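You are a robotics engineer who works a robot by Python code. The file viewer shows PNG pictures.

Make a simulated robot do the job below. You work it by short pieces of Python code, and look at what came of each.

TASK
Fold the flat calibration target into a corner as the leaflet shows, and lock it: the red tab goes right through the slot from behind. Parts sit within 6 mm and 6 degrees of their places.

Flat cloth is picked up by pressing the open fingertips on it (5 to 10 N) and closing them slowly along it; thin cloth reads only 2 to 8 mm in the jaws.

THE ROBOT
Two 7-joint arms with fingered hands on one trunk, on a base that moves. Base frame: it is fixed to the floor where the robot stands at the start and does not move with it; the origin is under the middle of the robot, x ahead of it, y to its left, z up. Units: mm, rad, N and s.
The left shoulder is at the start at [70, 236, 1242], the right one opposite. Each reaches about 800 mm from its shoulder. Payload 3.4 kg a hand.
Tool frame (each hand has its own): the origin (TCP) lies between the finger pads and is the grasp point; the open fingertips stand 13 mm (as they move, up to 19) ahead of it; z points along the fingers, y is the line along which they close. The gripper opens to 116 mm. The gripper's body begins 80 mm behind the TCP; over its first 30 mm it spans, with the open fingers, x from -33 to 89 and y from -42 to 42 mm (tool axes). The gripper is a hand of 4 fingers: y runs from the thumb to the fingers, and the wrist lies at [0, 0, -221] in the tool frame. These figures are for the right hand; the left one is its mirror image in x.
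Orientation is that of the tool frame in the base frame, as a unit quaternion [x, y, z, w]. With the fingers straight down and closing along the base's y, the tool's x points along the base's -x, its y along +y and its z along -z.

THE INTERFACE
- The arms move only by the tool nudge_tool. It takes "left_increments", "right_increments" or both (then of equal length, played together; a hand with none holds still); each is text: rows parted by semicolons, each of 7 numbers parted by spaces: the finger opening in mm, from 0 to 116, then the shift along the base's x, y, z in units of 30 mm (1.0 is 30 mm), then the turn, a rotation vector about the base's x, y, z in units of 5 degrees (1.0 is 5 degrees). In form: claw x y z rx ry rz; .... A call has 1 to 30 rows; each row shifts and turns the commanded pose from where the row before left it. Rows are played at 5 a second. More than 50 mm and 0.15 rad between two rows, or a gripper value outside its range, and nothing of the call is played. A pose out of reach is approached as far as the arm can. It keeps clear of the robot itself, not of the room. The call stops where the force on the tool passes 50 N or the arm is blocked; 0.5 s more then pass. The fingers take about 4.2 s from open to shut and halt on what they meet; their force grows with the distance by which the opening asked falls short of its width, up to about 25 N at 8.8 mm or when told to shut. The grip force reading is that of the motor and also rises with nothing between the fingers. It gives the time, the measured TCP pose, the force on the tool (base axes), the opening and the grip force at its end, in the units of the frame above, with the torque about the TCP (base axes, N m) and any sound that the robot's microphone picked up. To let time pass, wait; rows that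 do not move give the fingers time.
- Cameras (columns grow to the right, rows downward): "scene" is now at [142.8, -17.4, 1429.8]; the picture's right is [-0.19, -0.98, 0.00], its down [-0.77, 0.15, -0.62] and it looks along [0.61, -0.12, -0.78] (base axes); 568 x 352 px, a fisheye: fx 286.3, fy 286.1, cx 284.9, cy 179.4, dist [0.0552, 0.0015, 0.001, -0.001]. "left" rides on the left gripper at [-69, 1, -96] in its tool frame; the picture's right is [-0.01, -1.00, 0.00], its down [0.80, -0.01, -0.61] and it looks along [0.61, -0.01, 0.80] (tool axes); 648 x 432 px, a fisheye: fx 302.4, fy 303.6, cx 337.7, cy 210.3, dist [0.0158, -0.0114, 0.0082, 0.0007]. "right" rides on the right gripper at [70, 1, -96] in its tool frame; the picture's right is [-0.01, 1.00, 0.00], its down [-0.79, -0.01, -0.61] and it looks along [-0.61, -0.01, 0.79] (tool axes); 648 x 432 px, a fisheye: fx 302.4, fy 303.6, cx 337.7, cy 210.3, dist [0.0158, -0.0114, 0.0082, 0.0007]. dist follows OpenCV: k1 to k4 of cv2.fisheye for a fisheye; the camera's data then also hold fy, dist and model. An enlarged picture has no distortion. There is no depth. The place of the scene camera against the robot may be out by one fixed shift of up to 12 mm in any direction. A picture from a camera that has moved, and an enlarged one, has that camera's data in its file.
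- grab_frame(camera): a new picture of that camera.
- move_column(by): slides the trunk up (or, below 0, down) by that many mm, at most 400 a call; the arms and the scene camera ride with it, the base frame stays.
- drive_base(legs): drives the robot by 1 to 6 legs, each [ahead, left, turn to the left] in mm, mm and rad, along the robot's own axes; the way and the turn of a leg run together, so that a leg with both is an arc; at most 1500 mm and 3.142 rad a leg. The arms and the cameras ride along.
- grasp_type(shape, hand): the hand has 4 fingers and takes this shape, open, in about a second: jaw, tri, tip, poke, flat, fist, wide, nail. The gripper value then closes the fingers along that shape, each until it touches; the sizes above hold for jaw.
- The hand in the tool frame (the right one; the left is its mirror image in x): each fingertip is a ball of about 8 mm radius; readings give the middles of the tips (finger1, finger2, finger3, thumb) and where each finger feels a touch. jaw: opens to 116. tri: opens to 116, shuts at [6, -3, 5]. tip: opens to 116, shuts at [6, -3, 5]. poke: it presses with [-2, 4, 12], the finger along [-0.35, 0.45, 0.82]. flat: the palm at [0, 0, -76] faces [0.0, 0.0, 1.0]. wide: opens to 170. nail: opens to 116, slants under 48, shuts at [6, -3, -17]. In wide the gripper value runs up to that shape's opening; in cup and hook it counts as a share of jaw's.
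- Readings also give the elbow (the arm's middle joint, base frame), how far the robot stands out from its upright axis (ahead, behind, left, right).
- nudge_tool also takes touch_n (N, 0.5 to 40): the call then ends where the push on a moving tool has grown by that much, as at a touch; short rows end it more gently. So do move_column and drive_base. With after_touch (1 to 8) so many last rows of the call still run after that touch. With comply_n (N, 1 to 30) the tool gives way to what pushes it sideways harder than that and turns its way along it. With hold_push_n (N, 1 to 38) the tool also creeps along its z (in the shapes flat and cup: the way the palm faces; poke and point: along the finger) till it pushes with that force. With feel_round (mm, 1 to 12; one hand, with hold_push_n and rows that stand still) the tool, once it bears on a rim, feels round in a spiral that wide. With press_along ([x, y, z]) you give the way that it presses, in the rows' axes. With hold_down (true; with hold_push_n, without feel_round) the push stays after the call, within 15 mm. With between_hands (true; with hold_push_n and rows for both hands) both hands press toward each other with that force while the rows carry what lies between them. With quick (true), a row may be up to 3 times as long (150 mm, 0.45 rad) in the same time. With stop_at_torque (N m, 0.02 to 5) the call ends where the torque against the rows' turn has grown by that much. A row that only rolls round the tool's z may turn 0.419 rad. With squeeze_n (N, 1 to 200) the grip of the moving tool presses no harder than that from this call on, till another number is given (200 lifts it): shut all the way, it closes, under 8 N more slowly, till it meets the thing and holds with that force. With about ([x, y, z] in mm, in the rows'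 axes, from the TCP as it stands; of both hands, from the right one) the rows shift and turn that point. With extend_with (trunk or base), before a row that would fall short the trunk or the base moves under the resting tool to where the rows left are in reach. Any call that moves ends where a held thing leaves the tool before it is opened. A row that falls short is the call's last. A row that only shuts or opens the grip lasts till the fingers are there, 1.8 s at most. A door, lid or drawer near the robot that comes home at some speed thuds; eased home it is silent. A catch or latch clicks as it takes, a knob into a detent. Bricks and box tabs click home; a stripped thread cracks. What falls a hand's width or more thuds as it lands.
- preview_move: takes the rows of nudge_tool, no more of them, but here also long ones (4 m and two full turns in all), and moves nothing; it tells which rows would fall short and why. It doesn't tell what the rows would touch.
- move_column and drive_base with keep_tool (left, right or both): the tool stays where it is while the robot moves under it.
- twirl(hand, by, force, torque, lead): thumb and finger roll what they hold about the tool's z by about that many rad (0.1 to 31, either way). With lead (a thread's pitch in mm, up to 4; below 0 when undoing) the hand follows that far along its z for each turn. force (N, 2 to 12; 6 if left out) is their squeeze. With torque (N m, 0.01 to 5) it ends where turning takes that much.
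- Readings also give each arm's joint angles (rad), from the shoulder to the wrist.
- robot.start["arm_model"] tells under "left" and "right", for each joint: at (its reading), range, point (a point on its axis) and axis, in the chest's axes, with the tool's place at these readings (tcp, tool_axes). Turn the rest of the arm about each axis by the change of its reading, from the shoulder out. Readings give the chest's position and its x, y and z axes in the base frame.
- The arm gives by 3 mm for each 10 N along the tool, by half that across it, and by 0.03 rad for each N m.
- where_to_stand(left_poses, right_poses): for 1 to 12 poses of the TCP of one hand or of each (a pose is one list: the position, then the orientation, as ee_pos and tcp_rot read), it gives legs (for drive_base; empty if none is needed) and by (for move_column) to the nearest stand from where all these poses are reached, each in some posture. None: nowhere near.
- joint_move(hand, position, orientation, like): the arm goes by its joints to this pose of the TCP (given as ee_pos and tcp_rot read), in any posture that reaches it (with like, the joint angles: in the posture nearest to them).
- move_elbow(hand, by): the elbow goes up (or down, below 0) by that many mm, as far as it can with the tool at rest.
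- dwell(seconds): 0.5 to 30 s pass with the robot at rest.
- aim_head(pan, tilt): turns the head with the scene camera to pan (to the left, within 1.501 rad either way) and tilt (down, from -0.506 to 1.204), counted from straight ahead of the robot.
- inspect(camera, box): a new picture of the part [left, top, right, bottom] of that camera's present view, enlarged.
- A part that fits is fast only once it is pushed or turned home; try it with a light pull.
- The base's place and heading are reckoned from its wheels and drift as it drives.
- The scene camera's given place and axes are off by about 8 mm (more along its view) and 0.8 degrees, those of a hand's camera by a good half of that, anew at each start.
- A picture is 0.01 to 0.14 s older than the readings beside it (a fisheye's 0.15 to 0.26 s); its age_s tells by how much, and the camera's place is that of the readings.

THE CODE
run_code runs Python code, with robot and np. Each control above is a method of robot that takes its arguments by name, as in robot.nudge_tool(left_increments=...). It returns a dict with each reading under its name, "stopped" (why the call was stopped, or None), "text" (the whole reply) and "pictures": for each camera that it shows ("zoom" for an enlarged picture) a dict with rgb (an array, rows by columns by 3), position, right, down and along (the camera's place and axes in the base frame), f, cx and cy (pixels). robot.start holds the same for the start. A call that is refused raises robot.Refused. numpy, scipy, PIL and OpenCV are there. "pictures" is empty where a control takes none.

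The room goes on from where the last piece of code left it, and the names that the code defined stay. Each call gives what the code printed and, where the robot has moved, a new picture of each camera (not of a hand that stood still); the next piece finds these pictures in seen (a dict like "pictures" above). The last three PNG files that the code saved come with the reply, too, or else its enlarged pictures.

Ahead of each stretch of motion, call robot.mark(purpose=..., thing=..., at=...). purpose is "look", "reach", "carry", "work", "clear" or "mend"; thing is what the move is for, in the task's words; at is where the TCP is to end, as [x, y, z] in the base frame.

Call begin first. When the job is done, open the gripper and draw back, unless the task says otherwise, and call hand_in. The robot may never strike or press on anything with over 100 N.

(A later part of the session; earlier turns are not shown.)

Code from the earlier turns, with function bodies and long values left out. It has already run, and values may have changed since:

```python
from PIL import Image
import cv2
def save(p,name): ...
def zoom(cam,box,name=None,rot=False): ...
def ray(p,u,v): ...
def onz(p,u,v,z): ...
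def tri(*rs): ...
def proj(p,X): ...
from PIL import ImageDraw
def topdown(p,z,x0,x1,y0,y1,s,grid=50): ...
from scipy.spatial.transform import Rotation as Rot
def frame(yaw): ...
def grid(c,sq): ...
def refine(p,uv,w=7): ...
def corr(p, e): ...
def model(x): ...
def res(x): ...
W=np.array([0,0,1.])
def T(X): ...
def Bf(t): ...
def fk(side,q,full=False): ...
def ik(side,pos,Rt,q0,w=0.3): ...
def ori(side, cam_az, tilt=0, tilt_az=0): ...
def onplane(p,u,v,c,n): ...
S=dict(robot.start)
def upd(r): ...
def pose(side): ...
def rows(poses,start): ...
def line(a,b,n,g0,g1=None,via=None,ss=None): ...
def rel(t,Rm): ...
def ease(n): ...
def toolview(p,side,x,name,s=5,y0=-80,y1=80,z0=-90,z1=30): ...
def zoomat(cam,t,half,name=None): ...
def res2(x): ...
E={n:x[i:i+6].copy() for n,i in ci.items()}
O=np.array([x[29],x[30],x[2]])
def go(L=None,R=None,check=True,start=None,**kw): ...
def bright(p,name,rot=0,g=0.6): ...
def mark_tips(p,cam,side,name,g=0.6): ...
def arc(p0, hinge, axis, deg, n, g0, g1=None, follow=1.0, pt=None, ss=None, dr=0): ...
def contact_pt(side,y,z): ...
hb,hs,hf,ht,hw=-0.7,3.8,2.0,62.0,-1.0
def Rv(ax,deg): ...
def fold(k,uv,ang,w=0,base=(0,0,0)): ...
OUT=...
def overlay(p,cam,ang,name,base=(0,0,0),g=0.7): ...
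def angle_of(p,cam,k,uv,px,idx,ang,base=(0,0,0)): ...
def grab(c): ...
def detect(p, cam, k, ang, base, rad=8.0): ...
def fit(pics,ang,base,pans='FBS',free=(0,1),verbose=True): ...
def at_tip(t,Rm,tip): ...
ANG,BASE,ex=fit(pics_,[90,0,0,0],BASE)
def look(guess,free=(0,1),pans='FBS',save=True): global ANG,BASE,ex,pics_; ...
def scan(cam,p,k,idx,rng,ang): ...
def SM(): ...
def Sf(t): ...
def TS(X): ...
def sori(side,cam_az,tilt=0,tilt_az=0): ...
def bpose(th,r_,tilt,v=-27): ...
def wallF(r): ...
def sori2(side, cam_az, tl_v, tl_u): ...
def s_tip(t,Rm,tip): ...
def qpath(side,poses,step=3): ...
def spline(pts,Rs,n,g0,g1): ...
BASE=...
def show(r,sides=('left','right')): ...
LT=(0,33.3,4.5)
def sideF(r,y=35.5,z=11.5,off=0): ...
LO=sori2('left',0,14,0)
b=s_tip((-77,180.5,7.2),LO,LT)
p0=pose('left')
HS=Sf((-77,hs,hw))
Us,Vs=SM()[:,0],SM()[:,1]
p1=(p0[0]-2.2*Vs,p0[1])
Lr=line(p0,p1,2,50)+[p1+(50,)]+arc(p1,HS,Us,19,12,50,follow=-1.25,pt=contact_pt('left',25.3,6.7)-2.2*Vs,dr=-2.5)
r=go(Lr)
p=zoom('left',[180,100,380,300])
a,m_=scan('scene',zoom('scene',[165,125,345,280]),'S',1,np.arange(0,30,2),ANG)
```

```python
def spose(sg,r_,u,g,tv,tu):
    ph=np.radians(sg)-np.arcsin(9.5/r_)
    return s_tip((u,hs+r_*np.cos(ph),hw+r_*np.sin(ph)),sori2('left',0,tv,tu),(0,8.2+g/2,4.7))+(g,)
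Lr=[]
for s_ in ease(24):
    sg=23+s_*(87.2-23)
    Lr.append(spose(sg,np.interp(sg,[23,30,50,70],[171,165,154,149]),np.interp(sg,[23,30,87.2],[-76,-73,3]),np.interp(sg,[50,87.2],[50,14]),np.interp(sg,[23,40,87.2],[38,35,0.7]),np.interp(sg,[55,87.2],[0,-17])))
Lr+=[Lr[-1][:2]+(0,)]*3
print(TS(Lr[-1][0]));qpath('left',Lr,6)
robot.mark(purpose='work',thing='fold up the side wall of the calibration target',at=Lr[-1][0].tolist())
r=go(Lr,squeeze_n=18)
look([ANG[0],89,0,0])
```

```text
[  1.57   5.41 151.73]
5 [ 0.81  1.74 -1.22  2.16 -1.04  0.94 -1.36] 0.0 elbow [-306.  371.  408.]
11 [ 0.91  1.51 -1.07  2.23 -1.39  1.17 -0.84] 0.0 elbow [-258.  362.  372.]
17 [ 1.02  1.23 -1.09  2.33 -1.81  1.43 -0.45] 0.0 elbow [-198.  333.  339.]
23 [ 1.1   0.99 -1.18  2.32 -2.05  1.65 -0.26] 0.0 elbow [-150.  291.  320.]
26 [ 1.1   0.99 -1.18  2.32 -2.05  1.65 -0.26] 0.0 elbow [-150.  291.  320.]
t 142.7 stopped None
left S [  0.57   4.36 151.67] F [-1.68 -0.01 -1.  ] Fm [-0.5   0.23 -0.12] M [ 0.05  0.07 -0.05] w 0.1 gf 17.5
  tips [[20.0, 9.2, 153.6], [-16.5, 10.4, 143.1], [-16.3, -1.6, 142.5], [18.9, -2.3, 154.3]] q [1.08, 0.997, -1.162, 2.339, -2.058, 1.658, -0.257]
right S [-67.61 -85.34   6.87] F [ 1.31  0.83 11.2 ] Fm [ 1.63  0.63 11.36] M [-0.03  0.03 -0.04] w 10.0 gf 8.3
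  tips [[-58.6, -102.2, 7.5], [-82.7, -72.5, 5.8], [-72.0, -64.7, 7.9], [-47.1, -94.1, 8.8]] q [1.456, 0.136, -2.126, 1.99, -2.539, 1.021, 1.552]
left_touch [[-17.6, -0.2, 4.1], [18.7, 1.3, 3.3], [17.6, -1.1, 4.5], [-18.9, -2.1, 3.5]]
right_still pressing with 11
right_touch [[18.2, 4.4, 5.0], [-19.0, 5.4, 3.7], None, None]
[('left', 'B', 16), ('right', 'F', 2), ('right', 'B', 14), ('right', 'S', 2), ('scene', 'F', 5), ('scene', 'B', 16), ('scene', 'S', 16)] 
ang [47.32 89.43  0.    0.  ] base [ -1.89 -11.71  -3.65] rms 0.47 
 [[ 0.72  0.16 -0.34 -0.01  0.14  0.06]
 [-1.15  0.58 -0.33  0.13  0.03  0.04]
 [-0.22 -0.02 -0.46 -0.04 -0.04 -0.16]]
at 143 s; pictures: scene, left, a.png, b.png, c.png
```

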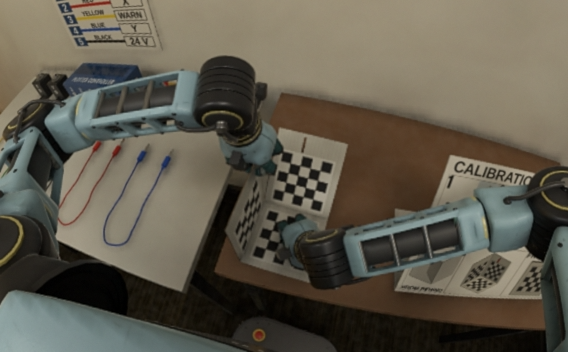

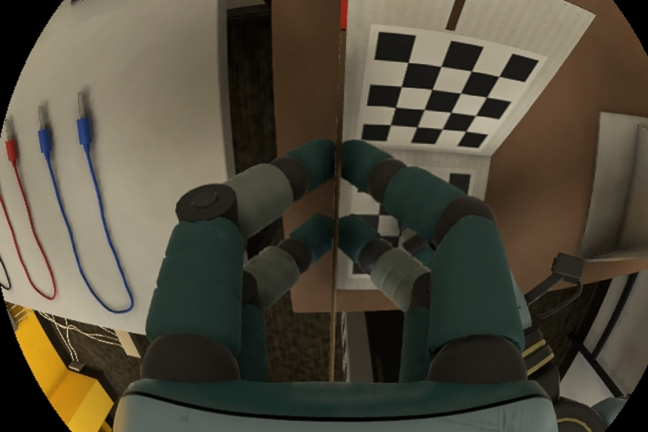

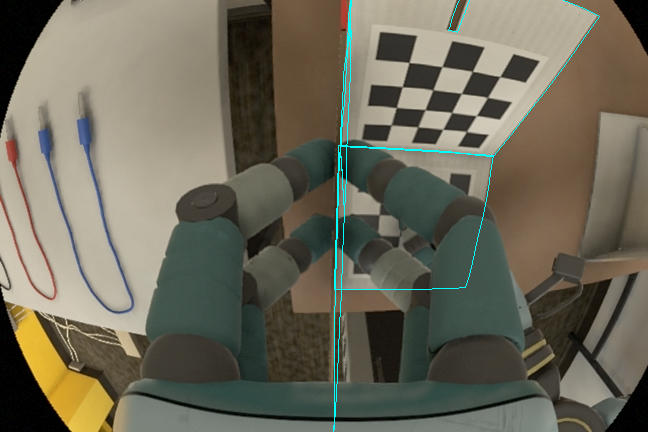

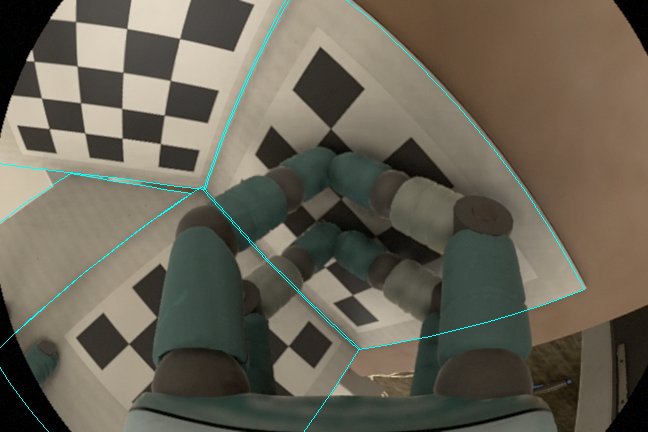

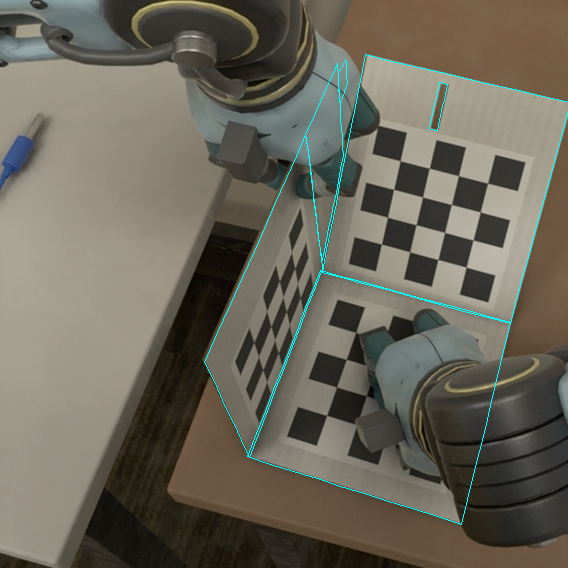

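```python
robot.mark(purpose='work',thing='hold the side wall down on the table',at=pose('left')[0].tolist())
r=upd(robot.nudge_tool(left_increments='; '.join(['0 0 0 0 0 0 0']*5),hold_push_n=4,press_along=[0,0,-1],hold_down=True));show(r)
p=zoom('left',[230,0,450,40]);bright(p,'a.png');overlay(p,'left',ANG,'b.png',BASE);ZT=p
p=zoom('right',[0,130,30,330]);overlay(p,'right',ANG,'c.png',BASE);ZT2=p
```

```text
t 145.3 stopped None
left S [ -0.44   5.88 150.97] F [0.16 0.16 5.4 ] Fm [-0.94  0.63  2.99] M [-0.    0.06 -0.01] w 0.4 gf 18.1
  tips [[18.9, 11.2, 153.0], [-17.6, 11.5, 142.3], [-17.1, -0.5, 141.7], [18.0, -0.3, 153.7]] q [1.077, 0.997, -1.164, 2.339, -2.063, 1.655, -0.257]
right S [-67.87 -85.05   7.27] F [ 2.72  0.71 10.8 ] Fm [ 2.72 -0.46 10.44] M [-0.06  0.01  0.01] w 9.0 gf 3.2
  tips [[-59.1, -101.6, 7.0], [-83.3, -72.6, 6.2], [-72.7, -64.5, 8.3], [-47.2, -93.4, 9.3]] q [1.454, 0.134, -2.124, 1.99, -2.539, 1.025, 1.552]
left_still pressing with 4
left_touch [[-17.7, 0.0, 4.2], [18.7, 0.3, 3.7], [19.0, -0.3, 4.4], [-18.6, -1.8, 3.3]]
right_still pressing with 11
right_touch [[18.0, 3.9, 5.8], [-19.1, 6.1, 3.2], None, None]
at 146 s; pictures: scene, a.png, b.png, c.png
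```

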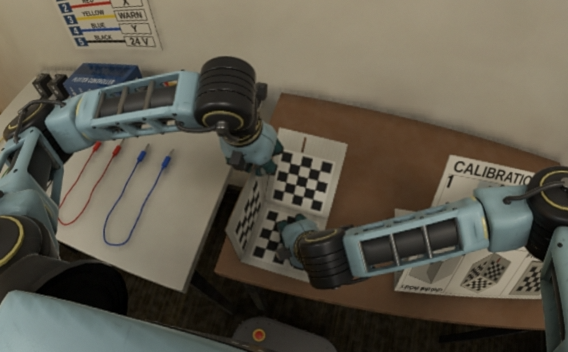

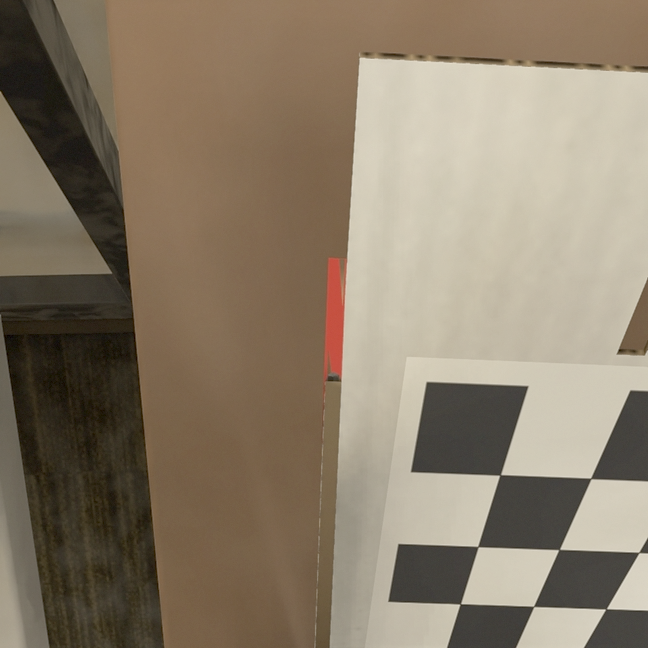

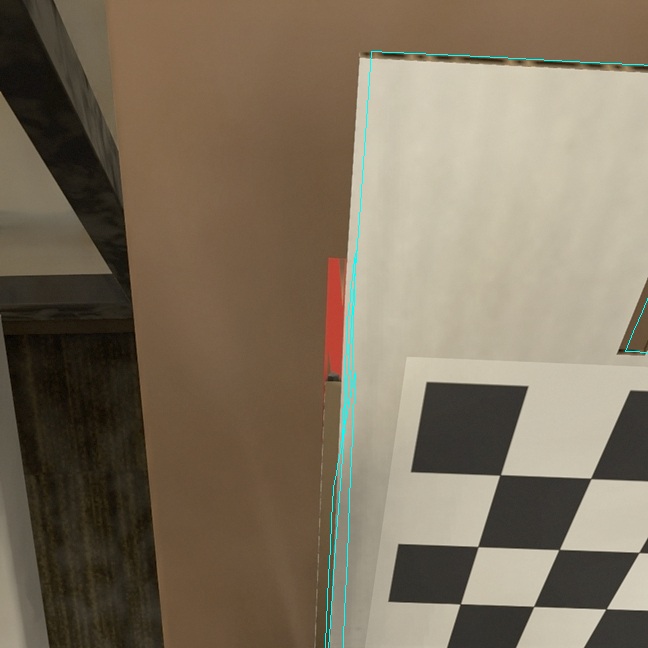

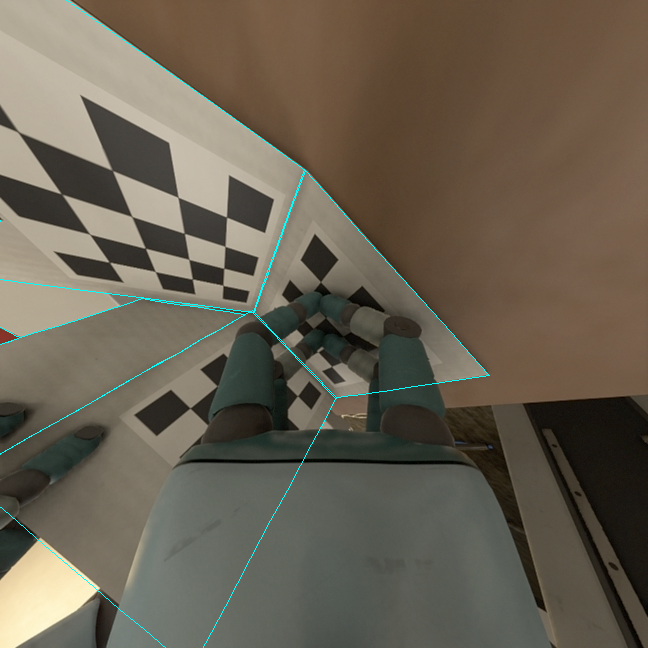

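```python
robot.mark(purpose='reach',thing='red tab',at=Sf((76,16,155)).tolist())
q0=pose('right');g=(Sf((0,-90,140)),sori('right',-25,42,-112))
Rr=spline([q0[0],q0[0]+35*W,Sf((-50,-88,90)),g[0]],[q0[1],q0[1],sori('right',-40,36,-128),g[1]],14,0,0)
qpath('right',Rr,5)
r=go(R=Rr)
r=upd(robot.grasp_type(shape='poke',hand='right'));show(r);print(S['right_fingertips'])
look(ANG,save=False)
toolview(corr(grab('right'),E['right']),'right',19,'a.png')
p=zoom('left',[400,0,647,260]);bright(p,'b.png')
p=zoom('scene',[200,70,400,230]);bright(p,'c.png')
```

```text
4 [ 1.57  0.2  -2.07  2.09 -2.45  1.    1.48] 0.0 elbow [-124. -436.  375.]
9 [ 1.8   0.38 -2.11  2.1  -2.26  0.56  1.06] 0.0 elbow [-144. -483.  436.]
13 [ 1.95  0.36 -2.22  2.01 -2.    0.3   0.79] 0.0 elbow [-151. -477.  472.]
t 150.6 stopped None
left S [ -0.85   4.58 149.67] F [0.52 2.19 4.2 ] Fm None M [-0.03  0.04 -0.02] w 0.0 gf 17.9
  tips [[18.5, 9.9, 151.7], [-18.0, 10.3, 141.0], [-17.5, -1.8, 140.4], [18.5, -2.5, 152.2]] q [1.077, 0.995, -1.164, 2.339, -2.065, 1.656, -0.255]
right S [ -1.62 -90.73 135.07] F [-0.76  0.38 -0.5 ] Fm None M [-0.01 -0.01  0.02] w 11.2 gf 22.7
  tips [[13.3, -102.0, 130.4], [-22.2, -89.3, 129.4], [-17.5, -81.2, 137.2], [18.2, -94.8, 137.0]] q [1.932, 0.372, -2.208, 2.025, -2.028, 0.319, 0.803]
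left_still pressing with 4
left_touch [[-18.2, -0.1, 4.0], [19.5, 0.9, 3.6], [18.6, -0.6, 4.1], [-18.8, -1.5, 4.1]]
t 152.3 stopped None
left S [ -1.64   5.05 149.97] F [-0.19  0.88  3.3 ] Fm None M [0.03 0.05 0.04] w 3.3 gf 17.9
  tips [[17.1, 10.2, 151.5], [-18.8, 10.7, 141.3], [-18.1, -1.3, 140.8], [17.4, -1.1, 152.9]] q [1.077, 0.995, -1.166, 2.339, -2.065, 1.656, -0.255]
right S [ -1.62 -90.73 134.97] F [0.53 0.92 0.7 ] Fm None M [-0.01  0.04 -0.04] w 0.0 gf 0.0
  tips [[5.6, -121.3, 135.9], [-28.0, -103.1, 140.8], [-18.5, -83.8, 156.5], [3.1, -87.8, 132.8]] q [1.932, 0.372, -2.208, 2.026, -2.03, 0.319, 0.803]
left_still pressing with 4
left_touch [[-18.4, -0.4, 2.9], [18.3, 0.3, 5.0], [18.2, -0.3, 3.7], [-19.1, -2.5, 2.8]]
[[19.1, 17.4, -17.9], [-19.2, 13.1, -18.5], [-19.1, -13.4, -15.9], [3.2, -2.1, 4.6]]
[('left', 'F', 3), ('left', 'B', 16), ('right', 'F', 4), ('right', 'B', 16), ('right', 'S', 6), ('scene', 'F', 16), ('scene', 'B', 7), ('scene', 'S', 16)] 
ang [47.44 89.65  0.    0.  ] base [ -1.64 -12.31  -4.01] rms 0.46 
 [[ 0.87  0.06  0.05  0.05  0.06  0.07]
 [-0.97 -0.6   0.29  0.06 -0.02 -0.04]
 [-0.17  0.24 -0.83 -0.03 -0.04 -0.01]]
at 152 s; pictures: scene, right, left, a.png, b.png, c.png
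```

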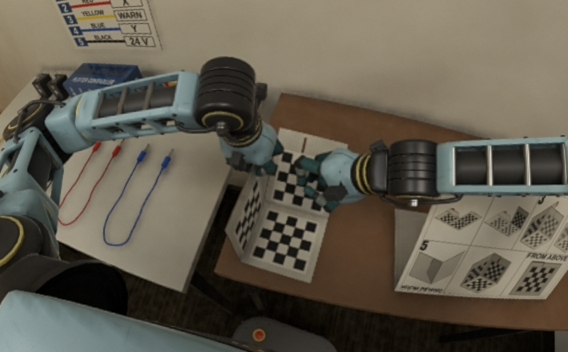

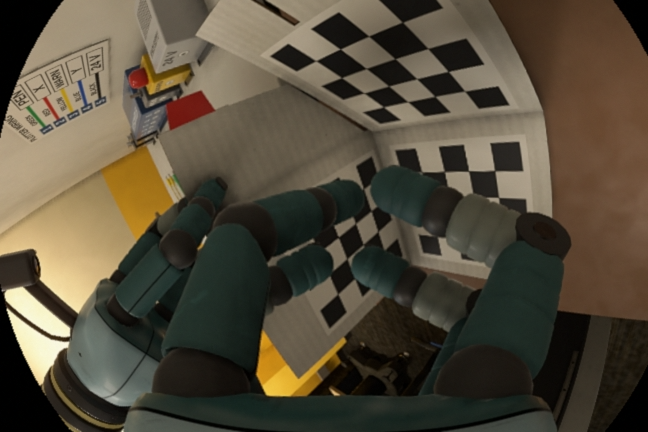

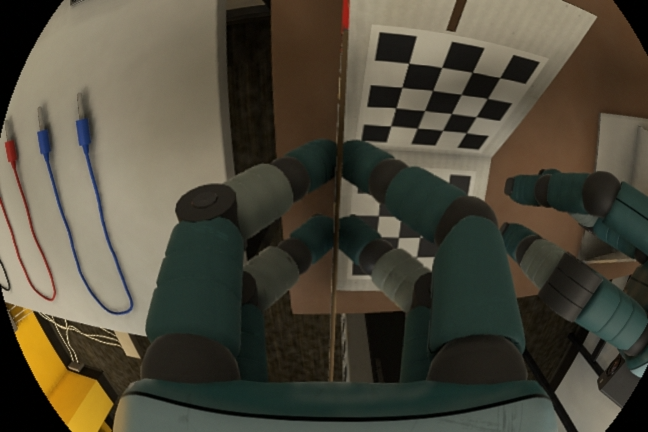

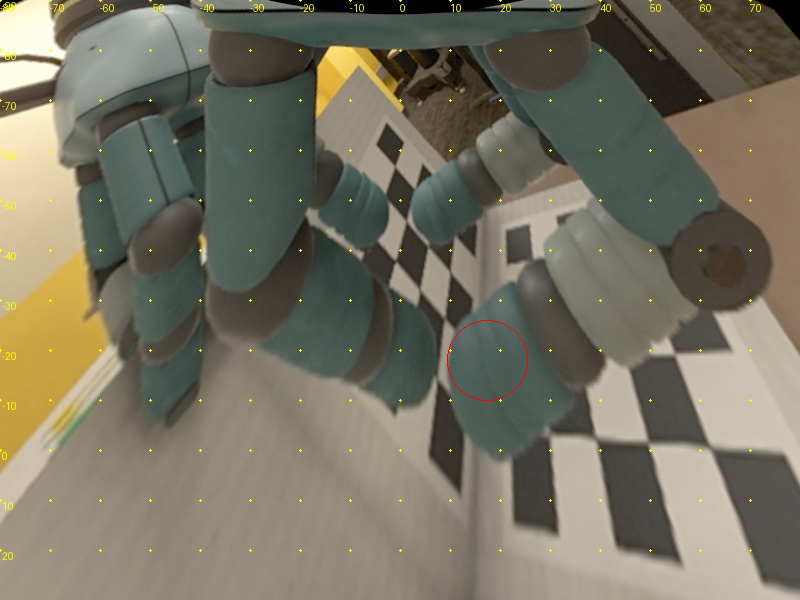

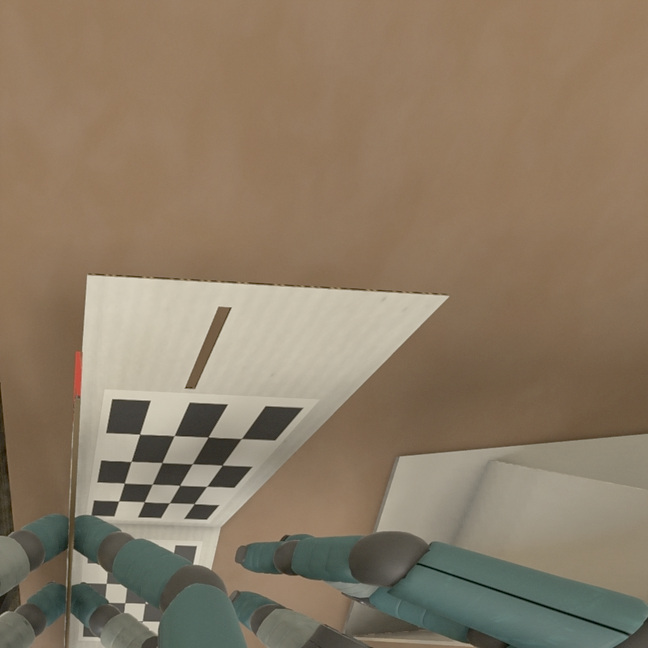

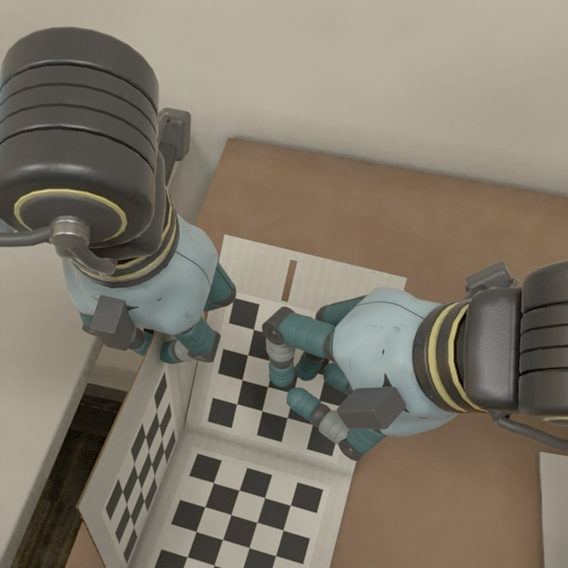

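```python
def hand_caps(side,tips):
    sx=1 if side=='right' else -1;caps=[]
    for i,(f,(mx,my)) in enumerate(zip(tips,[(19,27),(-19,27),(-19,-27),(19,-27)])):
        M=np.array([mx*sx,my,-80.]);f=np.array(f,float);d=np.linalg.norm(f-M);e=(f-M)/d
        o=np.array([0,np.sign(my),0.]);o-=e*(o@e);o/=np.linalg.norm(o)
        a=np.arccos(np.clip((52**2+d*d-48**2)/(2*52*d),-1,1));Pp=M+52*(np.cos(a)*e+np.sin(a)*o)
        caps+=[(M,Pp,11,11,'prox%d'%i),(Pp,f,11,8.3,'dist%d'%i)]
    for x_ in(-13,13):
        for y_ in(-22,0,22): caps.append((np.array([x_,y_,-95.]),np.array([x_*.7,y_*.7,-125.]),20,20,'body'))
    caps.append((np.array([0,0,-125.]),np.array([0,0,-185.]),30,32,'wrist'));caps.append((np.array([0,0,-215.]),np.array([0,0,-225.]),48,48,'wristj'))
    caps.append((np.array([78.*sx,0,-106]),np.array([84.*sx,0,-114]),19,19,'cam'));caps.append((np.array([30.*sx,0,-120]),np.array([80.*sx,0,-112]),9,9,'bracket'))
    caps.append((np.array([-45.*sx,0,-98]),np.array([-45.*sx,0,-128]),14,14,'box'))
    P=[];Rr_=[];N=[]
    for a,b,r0,r1,n_ in caps:
        k=max(2,int(np.linalg.norm(b-a)/5)+1)
        for s_ in np.linspace(0,1,k):P.append(a+(b-a)*s_);Rr_.append(r0+(r1-r0)*s_);N.append(n_)
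    return np.array(P),np.array(Rr_),np.array(N)
def placed(H,po): return (po[0]+H[0]@po[1].T,H[1],H[2])
def jawtips(side,g):
    sx=1 if side=='right' else -1;y=8.2+g/2
    return [[19*sx,y,4.7],[-19*sx,y,4.7],[-19*sx,-y,4.7],[19*sx,-y,4.7]]
def hh(A,B):
    D=np.linalg.norm(A[0][:,None]-B[0][None],axis=2)-A[1][:,None]-B[1][None];i,j=np.unravel_index(D.argmin(),D.shape);return round(D[i,j],1),str(A[2][i]),str(B[2][j])
POLY={'F':OUT[0][1],'B':OUT[1][1],'S':OUT[3][1],'L':OUT[4][1],'T':OUT[5][1]}
def pdist(X,k,ang,base):
    Q=fold(k,POLY[k],ang,w=-1.1,base=base);n_=np.cross(Q[1]-Q[0],Q[2]-Q[1]);n_/=np.linalg.norm(n_)
    ins=np.ones(len(X),bool);de=np.full(len(X),1e9)
    for a,b in zip(Q,np.roll(Q,-1,0)):
        ins&=np.cross(b-a,X-a)@n_>=0;t=np.clip((X-a)@(b-a)/((b-a)@(b-a)),0,1);de=np.minimum(de,np.linalg.norm(X-a-t[:,None]*(b-a),axis=1))
    return np.where(ins,np.abs((X-Q[0])@n_),de)-1.1
def hp(A,k,ang,base=None):
    d=pdist(A[0],k,ang,BASE if base is None else base)-A[1];i=d.argmin();return round(d[i],1),str(A[2][i])
def drawhand(p,cam,Hs,name):
    pc=corr(p,E[cam]);im=Image.fromarray((255*(p['rgb']/255.)**0.6).astype(np.uint8));d=ImageDraw.Draw(im)
    for H in Hs:
        m=np.zeros(p['rgb'].shape[:2],np.uint8)
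        for X,r_ in zip(H[0],H[1]):
            e=X-pc['position'];e/=np.linalg.norm(e);a=np.cross(e,[0.3,0.2,1]);a/=np.linalg.norm(a);b=np.cross(e,a);th=np.linspace(0,2*np.pi,20)
            cv2.fillPoly(m,[proj(pc,X+r_*(np.cos(th)[:,None]*a+np.sin(th)[:,None]*b)).round().astype(np.int32)],255)
        for c_ in cv2.findContours(m,cv2.RETR_LIST,cv2.CHAIN_APPROX_NONE)[0]:
            if len(c_)>1:d.line([tuple(q[0]) for q in c_],fill='yellow')
    im.save(name)
HL=placed(hand_caps('left',S['left_fingertips']),pose('left'));HR0=hand_caps('right',S['right_fingertips'])
drawhand(grab('right'),'right',[HL],'a.png')
drawhand(zoom('scene',[200,70,400,230]),'scene',[HL,placed(HR0,pose('right'))],'b.png')
ZR1=zoom('right',[140,70,240,170]);overlay(ZR1,'right',ANG,'c.png',BASE)
```

```text
at 152 s; pictures: a.png, b.png, c.png
```

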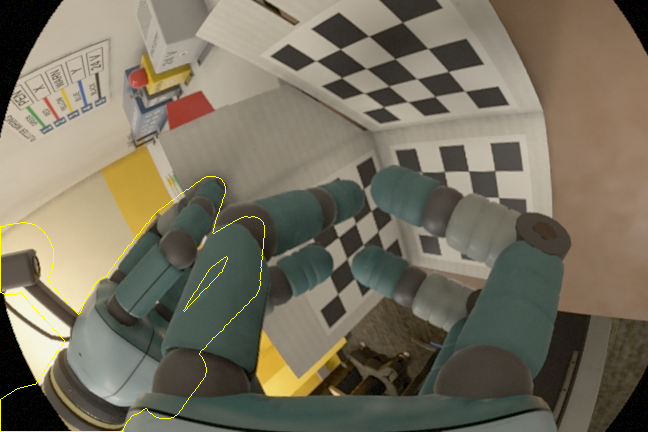

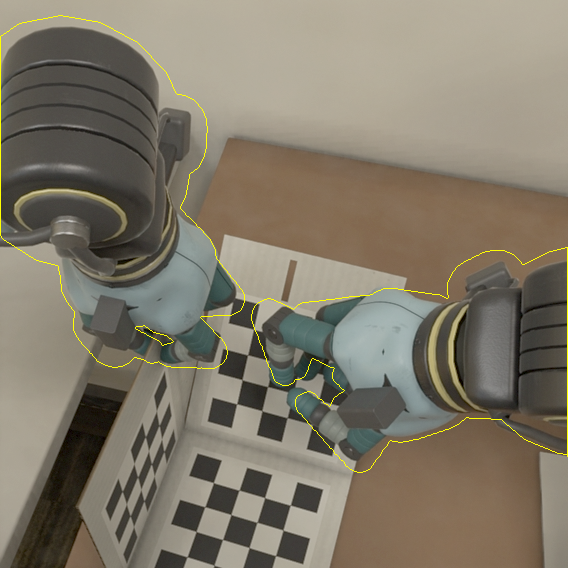

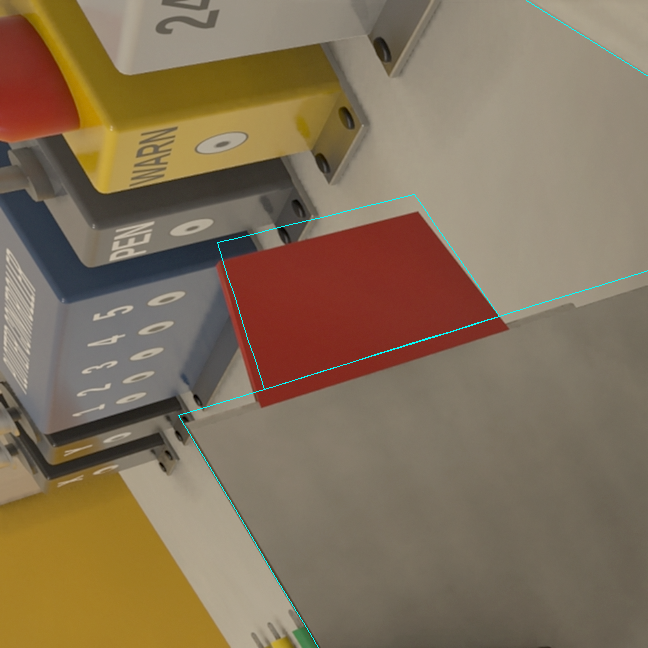

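```python
zr=corr(ZR1,E['right']+ex[1]);Vs=SM()[:,1]
for uv in [(261,407),(219,266),(418,212),(508,328),(186,424),(573,303)]: print('R',TS(onplane(zr,*uv,Sf((0,5.2,0)),Vs)))
ZT=zoom('left',[230,0,450,40]);bright(ZT,'a.png');zl=corr(ZT,E['left']+ex[0])
im=ZT['rgb'].astype(int);red=(im[...,0]>1.8*im[...,1])&(im[...,0]>110)&(im[...,1]<55);yy,xx=np.nonzero(red);print(xx.min(),xx.max(),yy.min(),yy.max())
print('tip',TS(onz(zl,xx[yy<yy.min()+6].mean(),yy.min(),O[2]+156)),'root',TS(onz(zl,xx[yy>yy.max()-12].mean(),yy.max(),O[2]+159)))
TH=np.array(S['right_fingertips'][3])
def ballpos(tau,s_=11.5,off=9.4,H=(61,6.3),w=149):
    t=np.radians(tau);return np.array([H[0]+s_*np.cos(t)+off*np.sin(t),H[1]-s_*np.sin(t)+off*np.cos(t),w])
res_=[]
for caz in (-30,-15,0,15,30):
  for tl in (35,45,55,65):
    for taz in (-105,-90,-75,-60):
        Rm=sori('right',caz,tl,taz);m_=[]
        for tau,off in [(0,15),(60,9.4),(120,9.4),(172,9.4)]:
            A=placed(HR0,s_tip(ballpos(tau,off=off,s_=13 if tau==0 else 11),Rm,TH));an=[ANG[0],89.2,0,tau]
            m_.append((hh(A,HL)[0],hp(A,'B',an)[0],hp(A,'L',an)[0]))
        m_=np.array(m_);res_.append((min(m_[:,0].min(),m_[:,1].min()),caz,tl,taz,m_.T.tolist()))
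res_.sort(reverse=True)
for x_ in res_[:25]:print(x_)
```

```text
R [ 61.16   5.2  160.69]
R [ 76.79   5.2  156.9 ]
R [ 77.24   5.2  132.27]
R [ 61.32   5.2  128.34]
R [ 61.82   5.2  168.84]
R [ 61.88   5.2  118.28]
328 349 259 376
tip [ 77.47   5.1  156.  ] root [ 64.19   4.63 159.  ]
(np.float64(10.3), -15, 65, -60, [[25.7, 31.7, 24.1, 12.1], [10.8, 10.3, 18.4, 27.4], [5.1, 4.0, 4.6, 1.1]])
(np.float64(9.4), -30, 65, -60, [[19.0, 27.4, 21.4, 9.4], [22.1, 21.7, 25.7, 14.1], [1.6, 4.0, 4.6, 1.1]])
(np.float64(9.1), 0, 45, -60, [[27.2, 30.6, 22.3, 10.9], [9.6, 9.1, 17.2, 26.2], [3.3, 4.0, 4.3, -2.4]])
(np.float64(9.1), -15, 55, -60, [[24.0, 29.5, 21.4, 9.1], [16.9, 16.5, 24.6, 33.6], [2.7, 4.0, 4.6, 0.7]])
(np.float64(8.4), -15, 65, -75, [[19.2, 25.6, 19.4, 8.4], [9.0, 8.5, 16.6, 25.6], [-1.3, 4.0, 4.6, 1.1]])
(np.float64(7.9), 0, 35, -60, [[20.2, 27.8, 20.1, 7.9], [19.0, 18.7, 25.8, 34.8], [1.9, 1.9, 2.4, -5.4]])
(np.float64(6.2), -15, 45, -60, [[21.9, 27.2, 18.7, 6.2], [24.2, 23.8, 31.9, 40.9], [-0.1, 4.0, 4.6, -1.5]])
(np.float64(5.7), -30, 55, -60, [[15.3, 23.7, 17.8, 5.7], [26.8, 26.3, 34.4, 27.0], [-1.1, 4.0, 4.6, 1.1]])
(np.float64(5.5), -15, 55, -75, [[18.2, 24.2, 17.1, 5.5], [16.1, 15.6, 23.7, 32.7], [1.8, 4.0, 4.6, 1.1]])
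(np.float64(5.2), 15, 35, -60, [[18.9, 25.2, 16.6, 5.2], [12.5, 12.5, 15.4, 22.6], [0.4, 4.0, 0.2, -5.1]])
(np.float64(5.1), 0, 35, -75, [[12.5, 23.8, 15.6, 5.1], [20.1, 19.7, 27.5, 36.5], [1.9, 0.7, 2.0, -3.8]])
(np.float64(5.0), 0, 45, -75, [[22.3, 26.9, 16.4, 5.0], [10.9, 10.4, 18.5, 27.6], [0.5, 4.0, 4.5, -0.3]])
(np.float64(3.9), -30, 65, -75, [[12.6, 21.4, 15.9, 3.9], [24.1, 23.7, 18.1, 9.1], [0.5, 4.0, 4.6, 1.1]])
(np.float64(3.5), -15, 55, -90, [[13.8, 19.9, 14.2, 3.5], [16.7, 16.2, 24.3, 33.3], [-0.6, 3.8, 4.6, 1.1]])
(np.float64(3.4), -15, 35, -60, [[10.5, 24.5, 16.1, 3.4], [29.4, 29.0, 36.8, 45.8], [-3.0, 1.5, 3.9, -4.4]])
(np.float64(2.8), 30, 35, -60, [[20.1, 25.5, 14.1, 2.8], [16.1, 16.3, 13.6, 15.8], [-5.6, 2.9, -0.4, -4.0]])
(np.float64(2.8), -15, 45, -75, [[17.0, 22.6, 14.9, 2.8], [24.2, 23.7, 31.8, 40.8], [-0.4, 3.0, 4.6, 0.3]])
(np.float64(2.6), -15, 65, -90, [[14.5, 21.1, 14.7, 2.6], [8.4, 7.9, 16.0, 25.0], [-4.2, 4.0, 4.6, 1.1]])
(np.float64(2.3), 0, 55, -75, [[22.7, 28.2, 17.4, 5.5], [2.7, 2.3, 10.4, 19.4], [-3.0, 4.0, 4.6, 1.1]])
(np.float64(1.9), -30, 45, -60, [[10.8, 19.4, 13.7, 1.9], [30.4, 29.9, 38.0, 44.1], [-3.1, 4.0, 4.6, -0.1]])
(np.float64(1.6), 0, 55, -60, [[28.1, 32.5, 24.5, 12.8], [2.1, 1.6, 9.7, 18.7], [0.8, 4.0, 4.6, 0.4]])
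(np.float64(1.4), -30, 55, -75, [[10.1, 18.9, 13.3, 1.4], [27.6, 27.1, 33.3, 27.4], [-2.1, 4.0, 4.6, 1.1]])
(np.float64(1.1), 15, 45, -75, [[25.4, 23.9, 13.3, 1.1], [1.5, 1.2, 7.9, 16.9], [-5.4, 4.0, 3.9, -0.1]])
(np.float64(0.9), -15, 45, -90, [[11.2, 18.8, 12.2, 0.9], [25.6, 25.1, 33.2, 42.2], [-1.9, 0.5, 4.6, 1.1]])
(np.float64(0.6), 15, 35, -75, [[13.3, 23.3, 12.2, 0.6], [14.1, 14.0, 17.9, 25.7], [-1.8, 3.5, 0.2, -3.7]])
at 152 s; pictures: a.png
```

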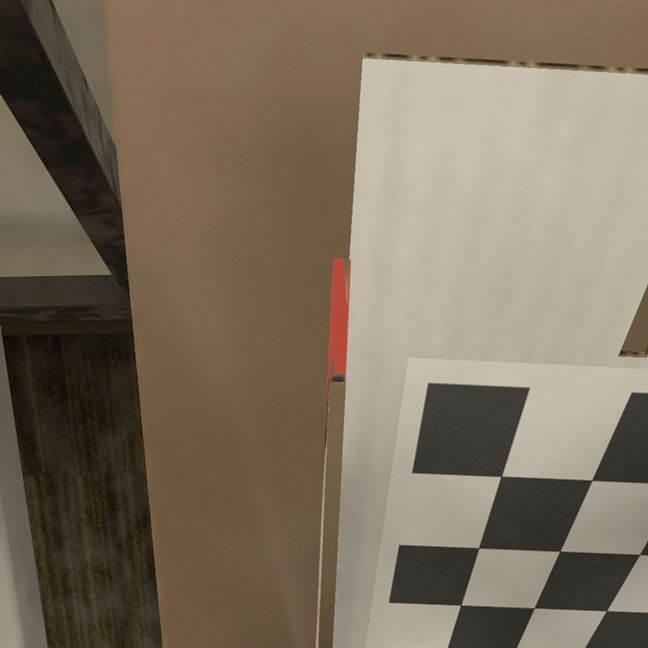

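```python
ht=61.3;OUT[5]=('T',[(ht,133.1),(77.3,137),(77.3,161.7),(ht,165.4)]);POLY['T']=OUT[5][1]
HT=(61.3,5.0)
R0=sori('right',-5,43,-68);R1=sori('right',-15,56,-66)
LEAF=np.array([Bf((0,-311,262))+(Bf((-145,-320,0))-Bf((0,-311,262)))*a+(Bf((45,-751,255))-Bf((0,-311,262)))*b for a in np.linspace(0,1,15) for b in np.linspace(0,1,20)])
def armclear(side,poses):
    q=np.array(S[side+'_joint angles']);C=np.array(S['chest axes']).T;c=np.array(S['chest position']);out=[]
    for pz_ in poses:
        q,e=ik(side,C.T@(pz_[0]-c),C.T@pz_[1],q);P=c+fk(side,q,True)[2]@C.T
        X=np.concatenate([np.linspace(P[1],P[3],10),np.linspace(P[3],P[5],10)])
        out.append((np.linalg.norm(X[:,None]-LEAF[None],axis=2).min()-50,e,q[3]))
    out=np.array(out);return 'leaflet %.0f, ik err %.1f, q4 %.2f..%.2f'%(out[:,0].min(),out[:,1].max(),out[:,2].min(),out[:,2].max())
q0=pose('right')
way=[q0[0],s_tip((45,-60,165),R0,TH)[0],s_tip((78,-10,172),R0,TH)[0],s_tip((80,16,167),R0,TH)[0],s_tip((75,20,149),R0,TH)[0]]
Ra=spline(way,[q0[1],sori('right',-14,42,-88),R0,R0,R0],18,0,0)
from scipy.spatial.transform import Slerp
sl=Slerp([0,1],Rot.from_matrix([R0,R1]))
def tabpose(tau,s_=None,off=9.4):
    if s_ is None: s_=np.interp(tau,[0,60,120],[12.5,11,10.5])
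    return s_tip(ballpos(tau,s_,off,HT),sl(np.clip((tau-30)/130,0,1)).as_matrix(),TH)+(0,)
taus=ease(22)*170;Rf=[tabpose(t_) for t_ in taus]
for po,tau in list(zip(Ra,[0]*18))[2::2]+[(Ra[-1],0)]+list(zip(Rf,taus))[::3]:
    A=placed(HR0,po);an=[ANG[0],89.5,0,tau];print(TS(po[0]+po[1]@TH).round(),hh(A,HL),hp(A,'B',an),hp(A,'L',an),hp(A,'T',an))
print(armclear('right',Ra+Rf))
print(robot.preview_move(right_increments=rows(Ra+Rf[1::2],q0))['text'])
```

```text
[ 14. -82. 142.] (np.float64(12.8), 'prox2', 'prox3') (np.float64(75.2), 'dist0') (np.float64(67.7), 'dist2') (np.float64(86.8), 'dist3')
[ 29. -73. 155.] (np.float64(13.5), 'dist2', 'prox3') (np.float64(69.9), 'dist0') (np.float64(66.7), 'dist2') (np.float64(74.0), 'dist3')
[ 45. -61. 165.] (np.float64(14.8), 'dist2', 'prox3') (np.float64(59.3), 'prox0') (np.float64(56.9), 'dist3') (np.float64(59.0), 'dist3')
[ 61. -45. 170.] (np.float64(21.0), 'dist2', 'prox3') (np.float64(47.1), 'prox0') (np.float64(41.3), 'dist3') (np.float64(42.2), 'dist3')
[ 73. -25. 172.] (np.float64(17.2), 'prox2', 'cam') (np.float64(35.4), 'prox0') (np.float64(22.8), 'dist3') (np.float64(23.5), 'dist3')
[ 80.   1. 172.] (np.float64(18.7), 'prox2', 'cam') (np.float64(30.1), 'prox0') (np.float64(9.3), 'dist3') (np.float64(6.4), 'dist3')
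[ 79.  18. 163.] (np.float64(21.9), 'prox2', 'cam') (np.float64(23.2), 'prox0') (np.float64(7.5), 'dist1') (np.float64(5.1), 'dist3')
[ 76.  20. 152.] (np.float64(25.1), 'dist1', 'dist3') (np.float64(16.6), 'prox0') (np.float64(3.0), 'dist1') (np.float64(4.7), 'dist1')
[ 75.  20. 149.] (np.float64(24.2), 'dist1', 'dist3') (np.float64(15.4), 'prox0') (np.float64(2.9), 'dist1') (np.float64(4.0), 'dist1')
[ 74.  14. 149.] (np.float64(24.1), 'dist1', 'dist3') (np.float64(16.1), 'prox0') (np.float64(0.3), 'dist2') (np.float64(-0.2), 'dist3')
[ 76.  10. 149.] (np.float64(26.2), 'dist1', 'dist3') (np.float64(14.9), 'prox0') (np.float64(-0.5), 'dist2') (np.float64(-0.2), 'dist3')
[ 76.   3. 149.] (np.float64(27.7), 'dist1', 'dist3') (np.float64(14.5), 'prox0') (np.float64(2.5), 'dist2') (np.float64(-0.2), 'dist3')
[ 73.  -3. 149.] (np.float64(26.7), 'dist1', 'dist3') (np.float64(16.2), 'prox0') (np.float64(4.5), 'dist3') (np.float64(-0.1), 'dist3')
[ 68.  -8. 149.] (np.float64(23.3), 'dist1', 'dist3') (np.float64(19.9), 'prox0') (np.float64(4.7), 'dist3') (np.float64(-0.1), 'dist3')
[ 61.  -9. 149.] (np.float64(17.9), 'dist1', 'dist3') (np.float64(24.9), 'prox0') (np.float64(4.9), 'dist3') (np.float64(-0.0), 'dist3')
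[ 55.  -8. 149.] (np.float64(12.0), 'dist1', 'dist3') (np.float64(29.8), 'prox0') (np.float64(3.4), 'dist3') (np.float64(0.0), 'dist3')
[ 53.  -6. 149.] (np.float64(9.5), 'dist1', 'dist3') (np.float64(31.5), 'prox0') (np.float64(1.9), 'dist3') (np.float64(0.0), 'dist3')
leaflet -3, ik err 0.0, q4 0.68..2.00
every row is in reach
right fingertips at the last pose, as now bent (base frame): [[742.0, -107.0, 994.0], [714.0, -94.0, 1017.0], [729.0, -80.0, 1033.0], [739.0, -75.0, 1003.0]]
at 152 s; pictures: scene
```

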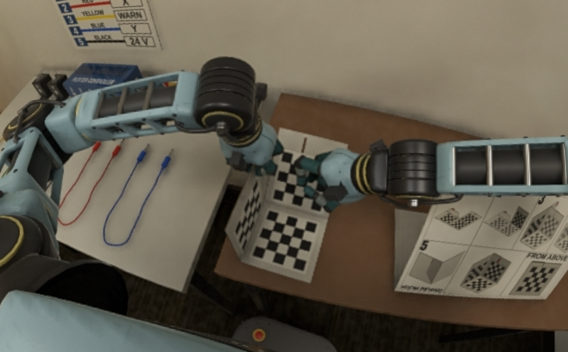

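```python
def armlist(side,poses,step=3):
    q=np.array(S[side+'_joint angles']);C=np.array(S['chest axes']).T;c=np.array(S['chest position'])
    for i,pz_ in enumerate(poses):
        q,e=ik(side,C.T@(pz_[0]-c),C.T@pz_[1],q);P=c+fk(side,q,True)[2]@C.T
        X=np.concatenate([np.linspace(P[1],P[3],15),np.linspace(P[3],P[5],25)])
        if i%step==0 or i==len(poses)-1: print(i,'axis to leaflet',np.linalg.norm(X[:,None]-LEAF[None],axis=2).min().round(),'elbow',T(P[3]).round(),'wrist',T(P[5]).round(),q)
print('elbow now',T(S['right_elbow']))
sn=corr(grab('scene'),E['scene'])
armlist('right',Ra+Rf)
p=zoom('left',[540,60,647,300]);bright(p,'a.png')
```

```text
elbow now [-149.57 -480.68  464.97]
0 axis to leaflet 108.0 elbow [-150. -474.  474.] wrist [ -68. -236.  302.] [ 1.96  0.35 -2.24  2.   -1.95  0.27  0.75]
3 axis to leaflet 94.0 elbow [-148. -487.  444.] wrist [ -32. -236.  316.] [ 1.84  0.41 -2.08  1.87 -1.36  0.4   0.04]
6 axis to leaflet 90.0 elbow [-136. -475.  399.] wrist [  29. -228.  332.] [ 1.64  0.36 -1.82  1.58 -1.05  0.72 -0.43]
9 axis to leaflet 95.0 elbow [-121. -424.  380.] wrist [  85. -204.  338.] [ 1.55  0.17 -1.71  1.21 -0.9   0.98 -0.67]
12 axis to leaflet 102.0 elbow [-117. -350.  368.] wrist [ 122. -165.  337.] [ 1.5  -0.1  -1.66  0.78 -0.83  1.2  -0.84]
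15 axis to leaflet 103.0 elbow [-121. -328.  360.] wrist [ 121. -146.  322.] [ 1.47 -0.18 -1.67  0.68 -0.84  1.19 -0.87]
18 axis to leaflet 94.0 elbow [-120. -338.  357.] wrist [ 117. -152.  314.] [ 1.46 -0.14 -1.68  0.74 -0.84  1.16 -0.86]
21 axis to leaflet 92.0 elbow [-119. -341.  357.] wrist [ 119. -156.  314.] [ 1.46 -0.13 -1.68  0.74 -0.84  1.17 -0.86]
24 axis to leaflet 85.0 elbow [-119. -349.  353.] wrist [ 121. -167.  310.] [ 1.45 -0.1  -1.66  0.76 -0.83  1.17 -0.86]
27 axis to leaflet 74.0 elbow [-119. -360.  348.] wrist [ 122. -179.  302.] [ 1.43 -0.06 -1.65  0.79 -0.8   1.18 -0.85]
30 axis to leaflet 63.0 elbow [-120. -371.  342.] wrist [ 120. -190.  293.] [ 1.41 -0.02 -1.63  0.83 -0.77  1.17 -0.84]
33 axis to leaflet 53.0 elbow [-121. -381.  336.] wrist [ 117. -197.  285.] [ 1.38  0.02 -1.62  0.88 -0.75  1.15 -0.81]
36 axis to leaflet 45.0 elbow [-123. -387.  330.] wrist [ 113. -201.  276.] [ 1.36  0.04 -1.61  0.91 -0.72  1.14 -0.8 ]
39 axis to leaflet 45.0 elbow [-123. -388.  329.] wrist [ 111. -199.  276.] [ 1.36  0.04 -1.61  0.92 -0.72  1.13 -0.79]
at 152 s; pictures: a.png
```

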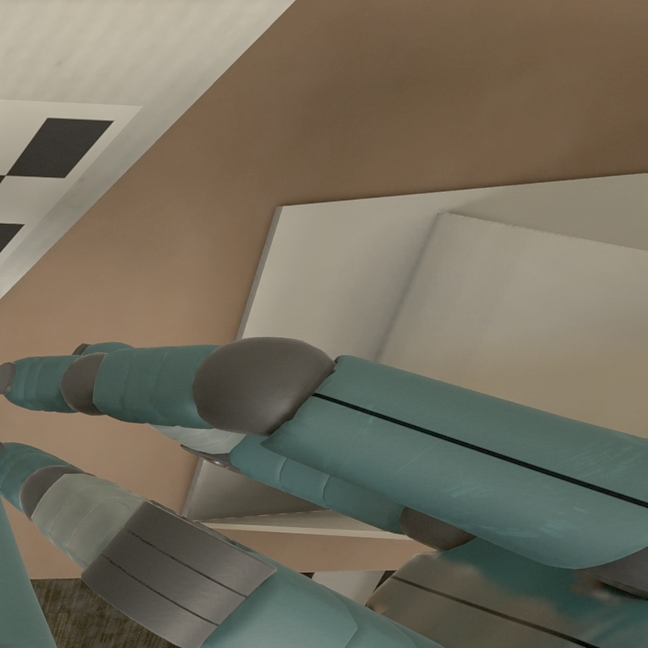

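```python
R0=sori('right',-5,44,-67);R1=sori('right',-14,49,-69);sl=Slerp([0,1],Rot.from_matrix([R0,R1]))
q0=pose('right')
way=[q0[0],s_tip((47,-62,165),R0,TH)[0],s_tip((80,-10,173),R0,TH)[0],s_tip((81,16,168),R0,TH)[0],s_tip((75,20,151.5),R0,TH)[0]]
Ra=spline(way,[q0[1],sori('right',-14,42,-88),R0,R0,R0],20,0,0)
r=go(R=Ra);print('elbow',T(S['right_elbow']),S['right_fingertips'])
ZT=zoom('left',[230,0,450,40]);bright(ZT,'a.png')
drawhand(ZT,'left',[placed(HR0,pose('right'))],'b.png')
p=zoom('right',[230,90,450,310]);bright(p,'c.png')
```

```text
t 157.2 stopped None
left S [ -2.35   6.44 150.57] F [-0.74  0.91  5.4 ] Fm None M [-0.05  0.   -0.01] w 1.8 gf 18.2
  tips [[17.3, 12.0, 153.0], [-19.5, 12.0, 141.9], [-19.5, 0.2, 141.5], [16.7, 0.4, 153.5]] q [1.077, 0.997, -1.164, 2.342, -2.065, 1.656, -0.255]
right S [ 73.21  16.57 155.27] F [0.19 0.38 0.3 ] Fm None M [-0.01 -0.08  0.01] w 0.0 gf 0.1
  tips [[94.9, -5.9, 156.0], [58.1, -7.2, 169.5], [63.5, 12.4, 184.3], [72.5, 20.4, 150.1]] q [1.475, -0.175, -1.7, 0.696, -0.794, 1.175, -0.876]
left_still pressing with 4
left_touch [[-17.2, 0.4, 4.0], [19.2, 1.2, 4.5], [17.9, -1.2, 4.0], [-19.0, -2.3, 3.0]]
elbow [-122.16 -327.62  361.87] [[19.5, 13.0, -20.7], [-19.7, 12.4, -21.3], [-18.7, -12.8, -21.0], [1.1, 0.3, 6.4]]
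at 157 s; pictures: scene, right, a.png, b.png, c.png
```

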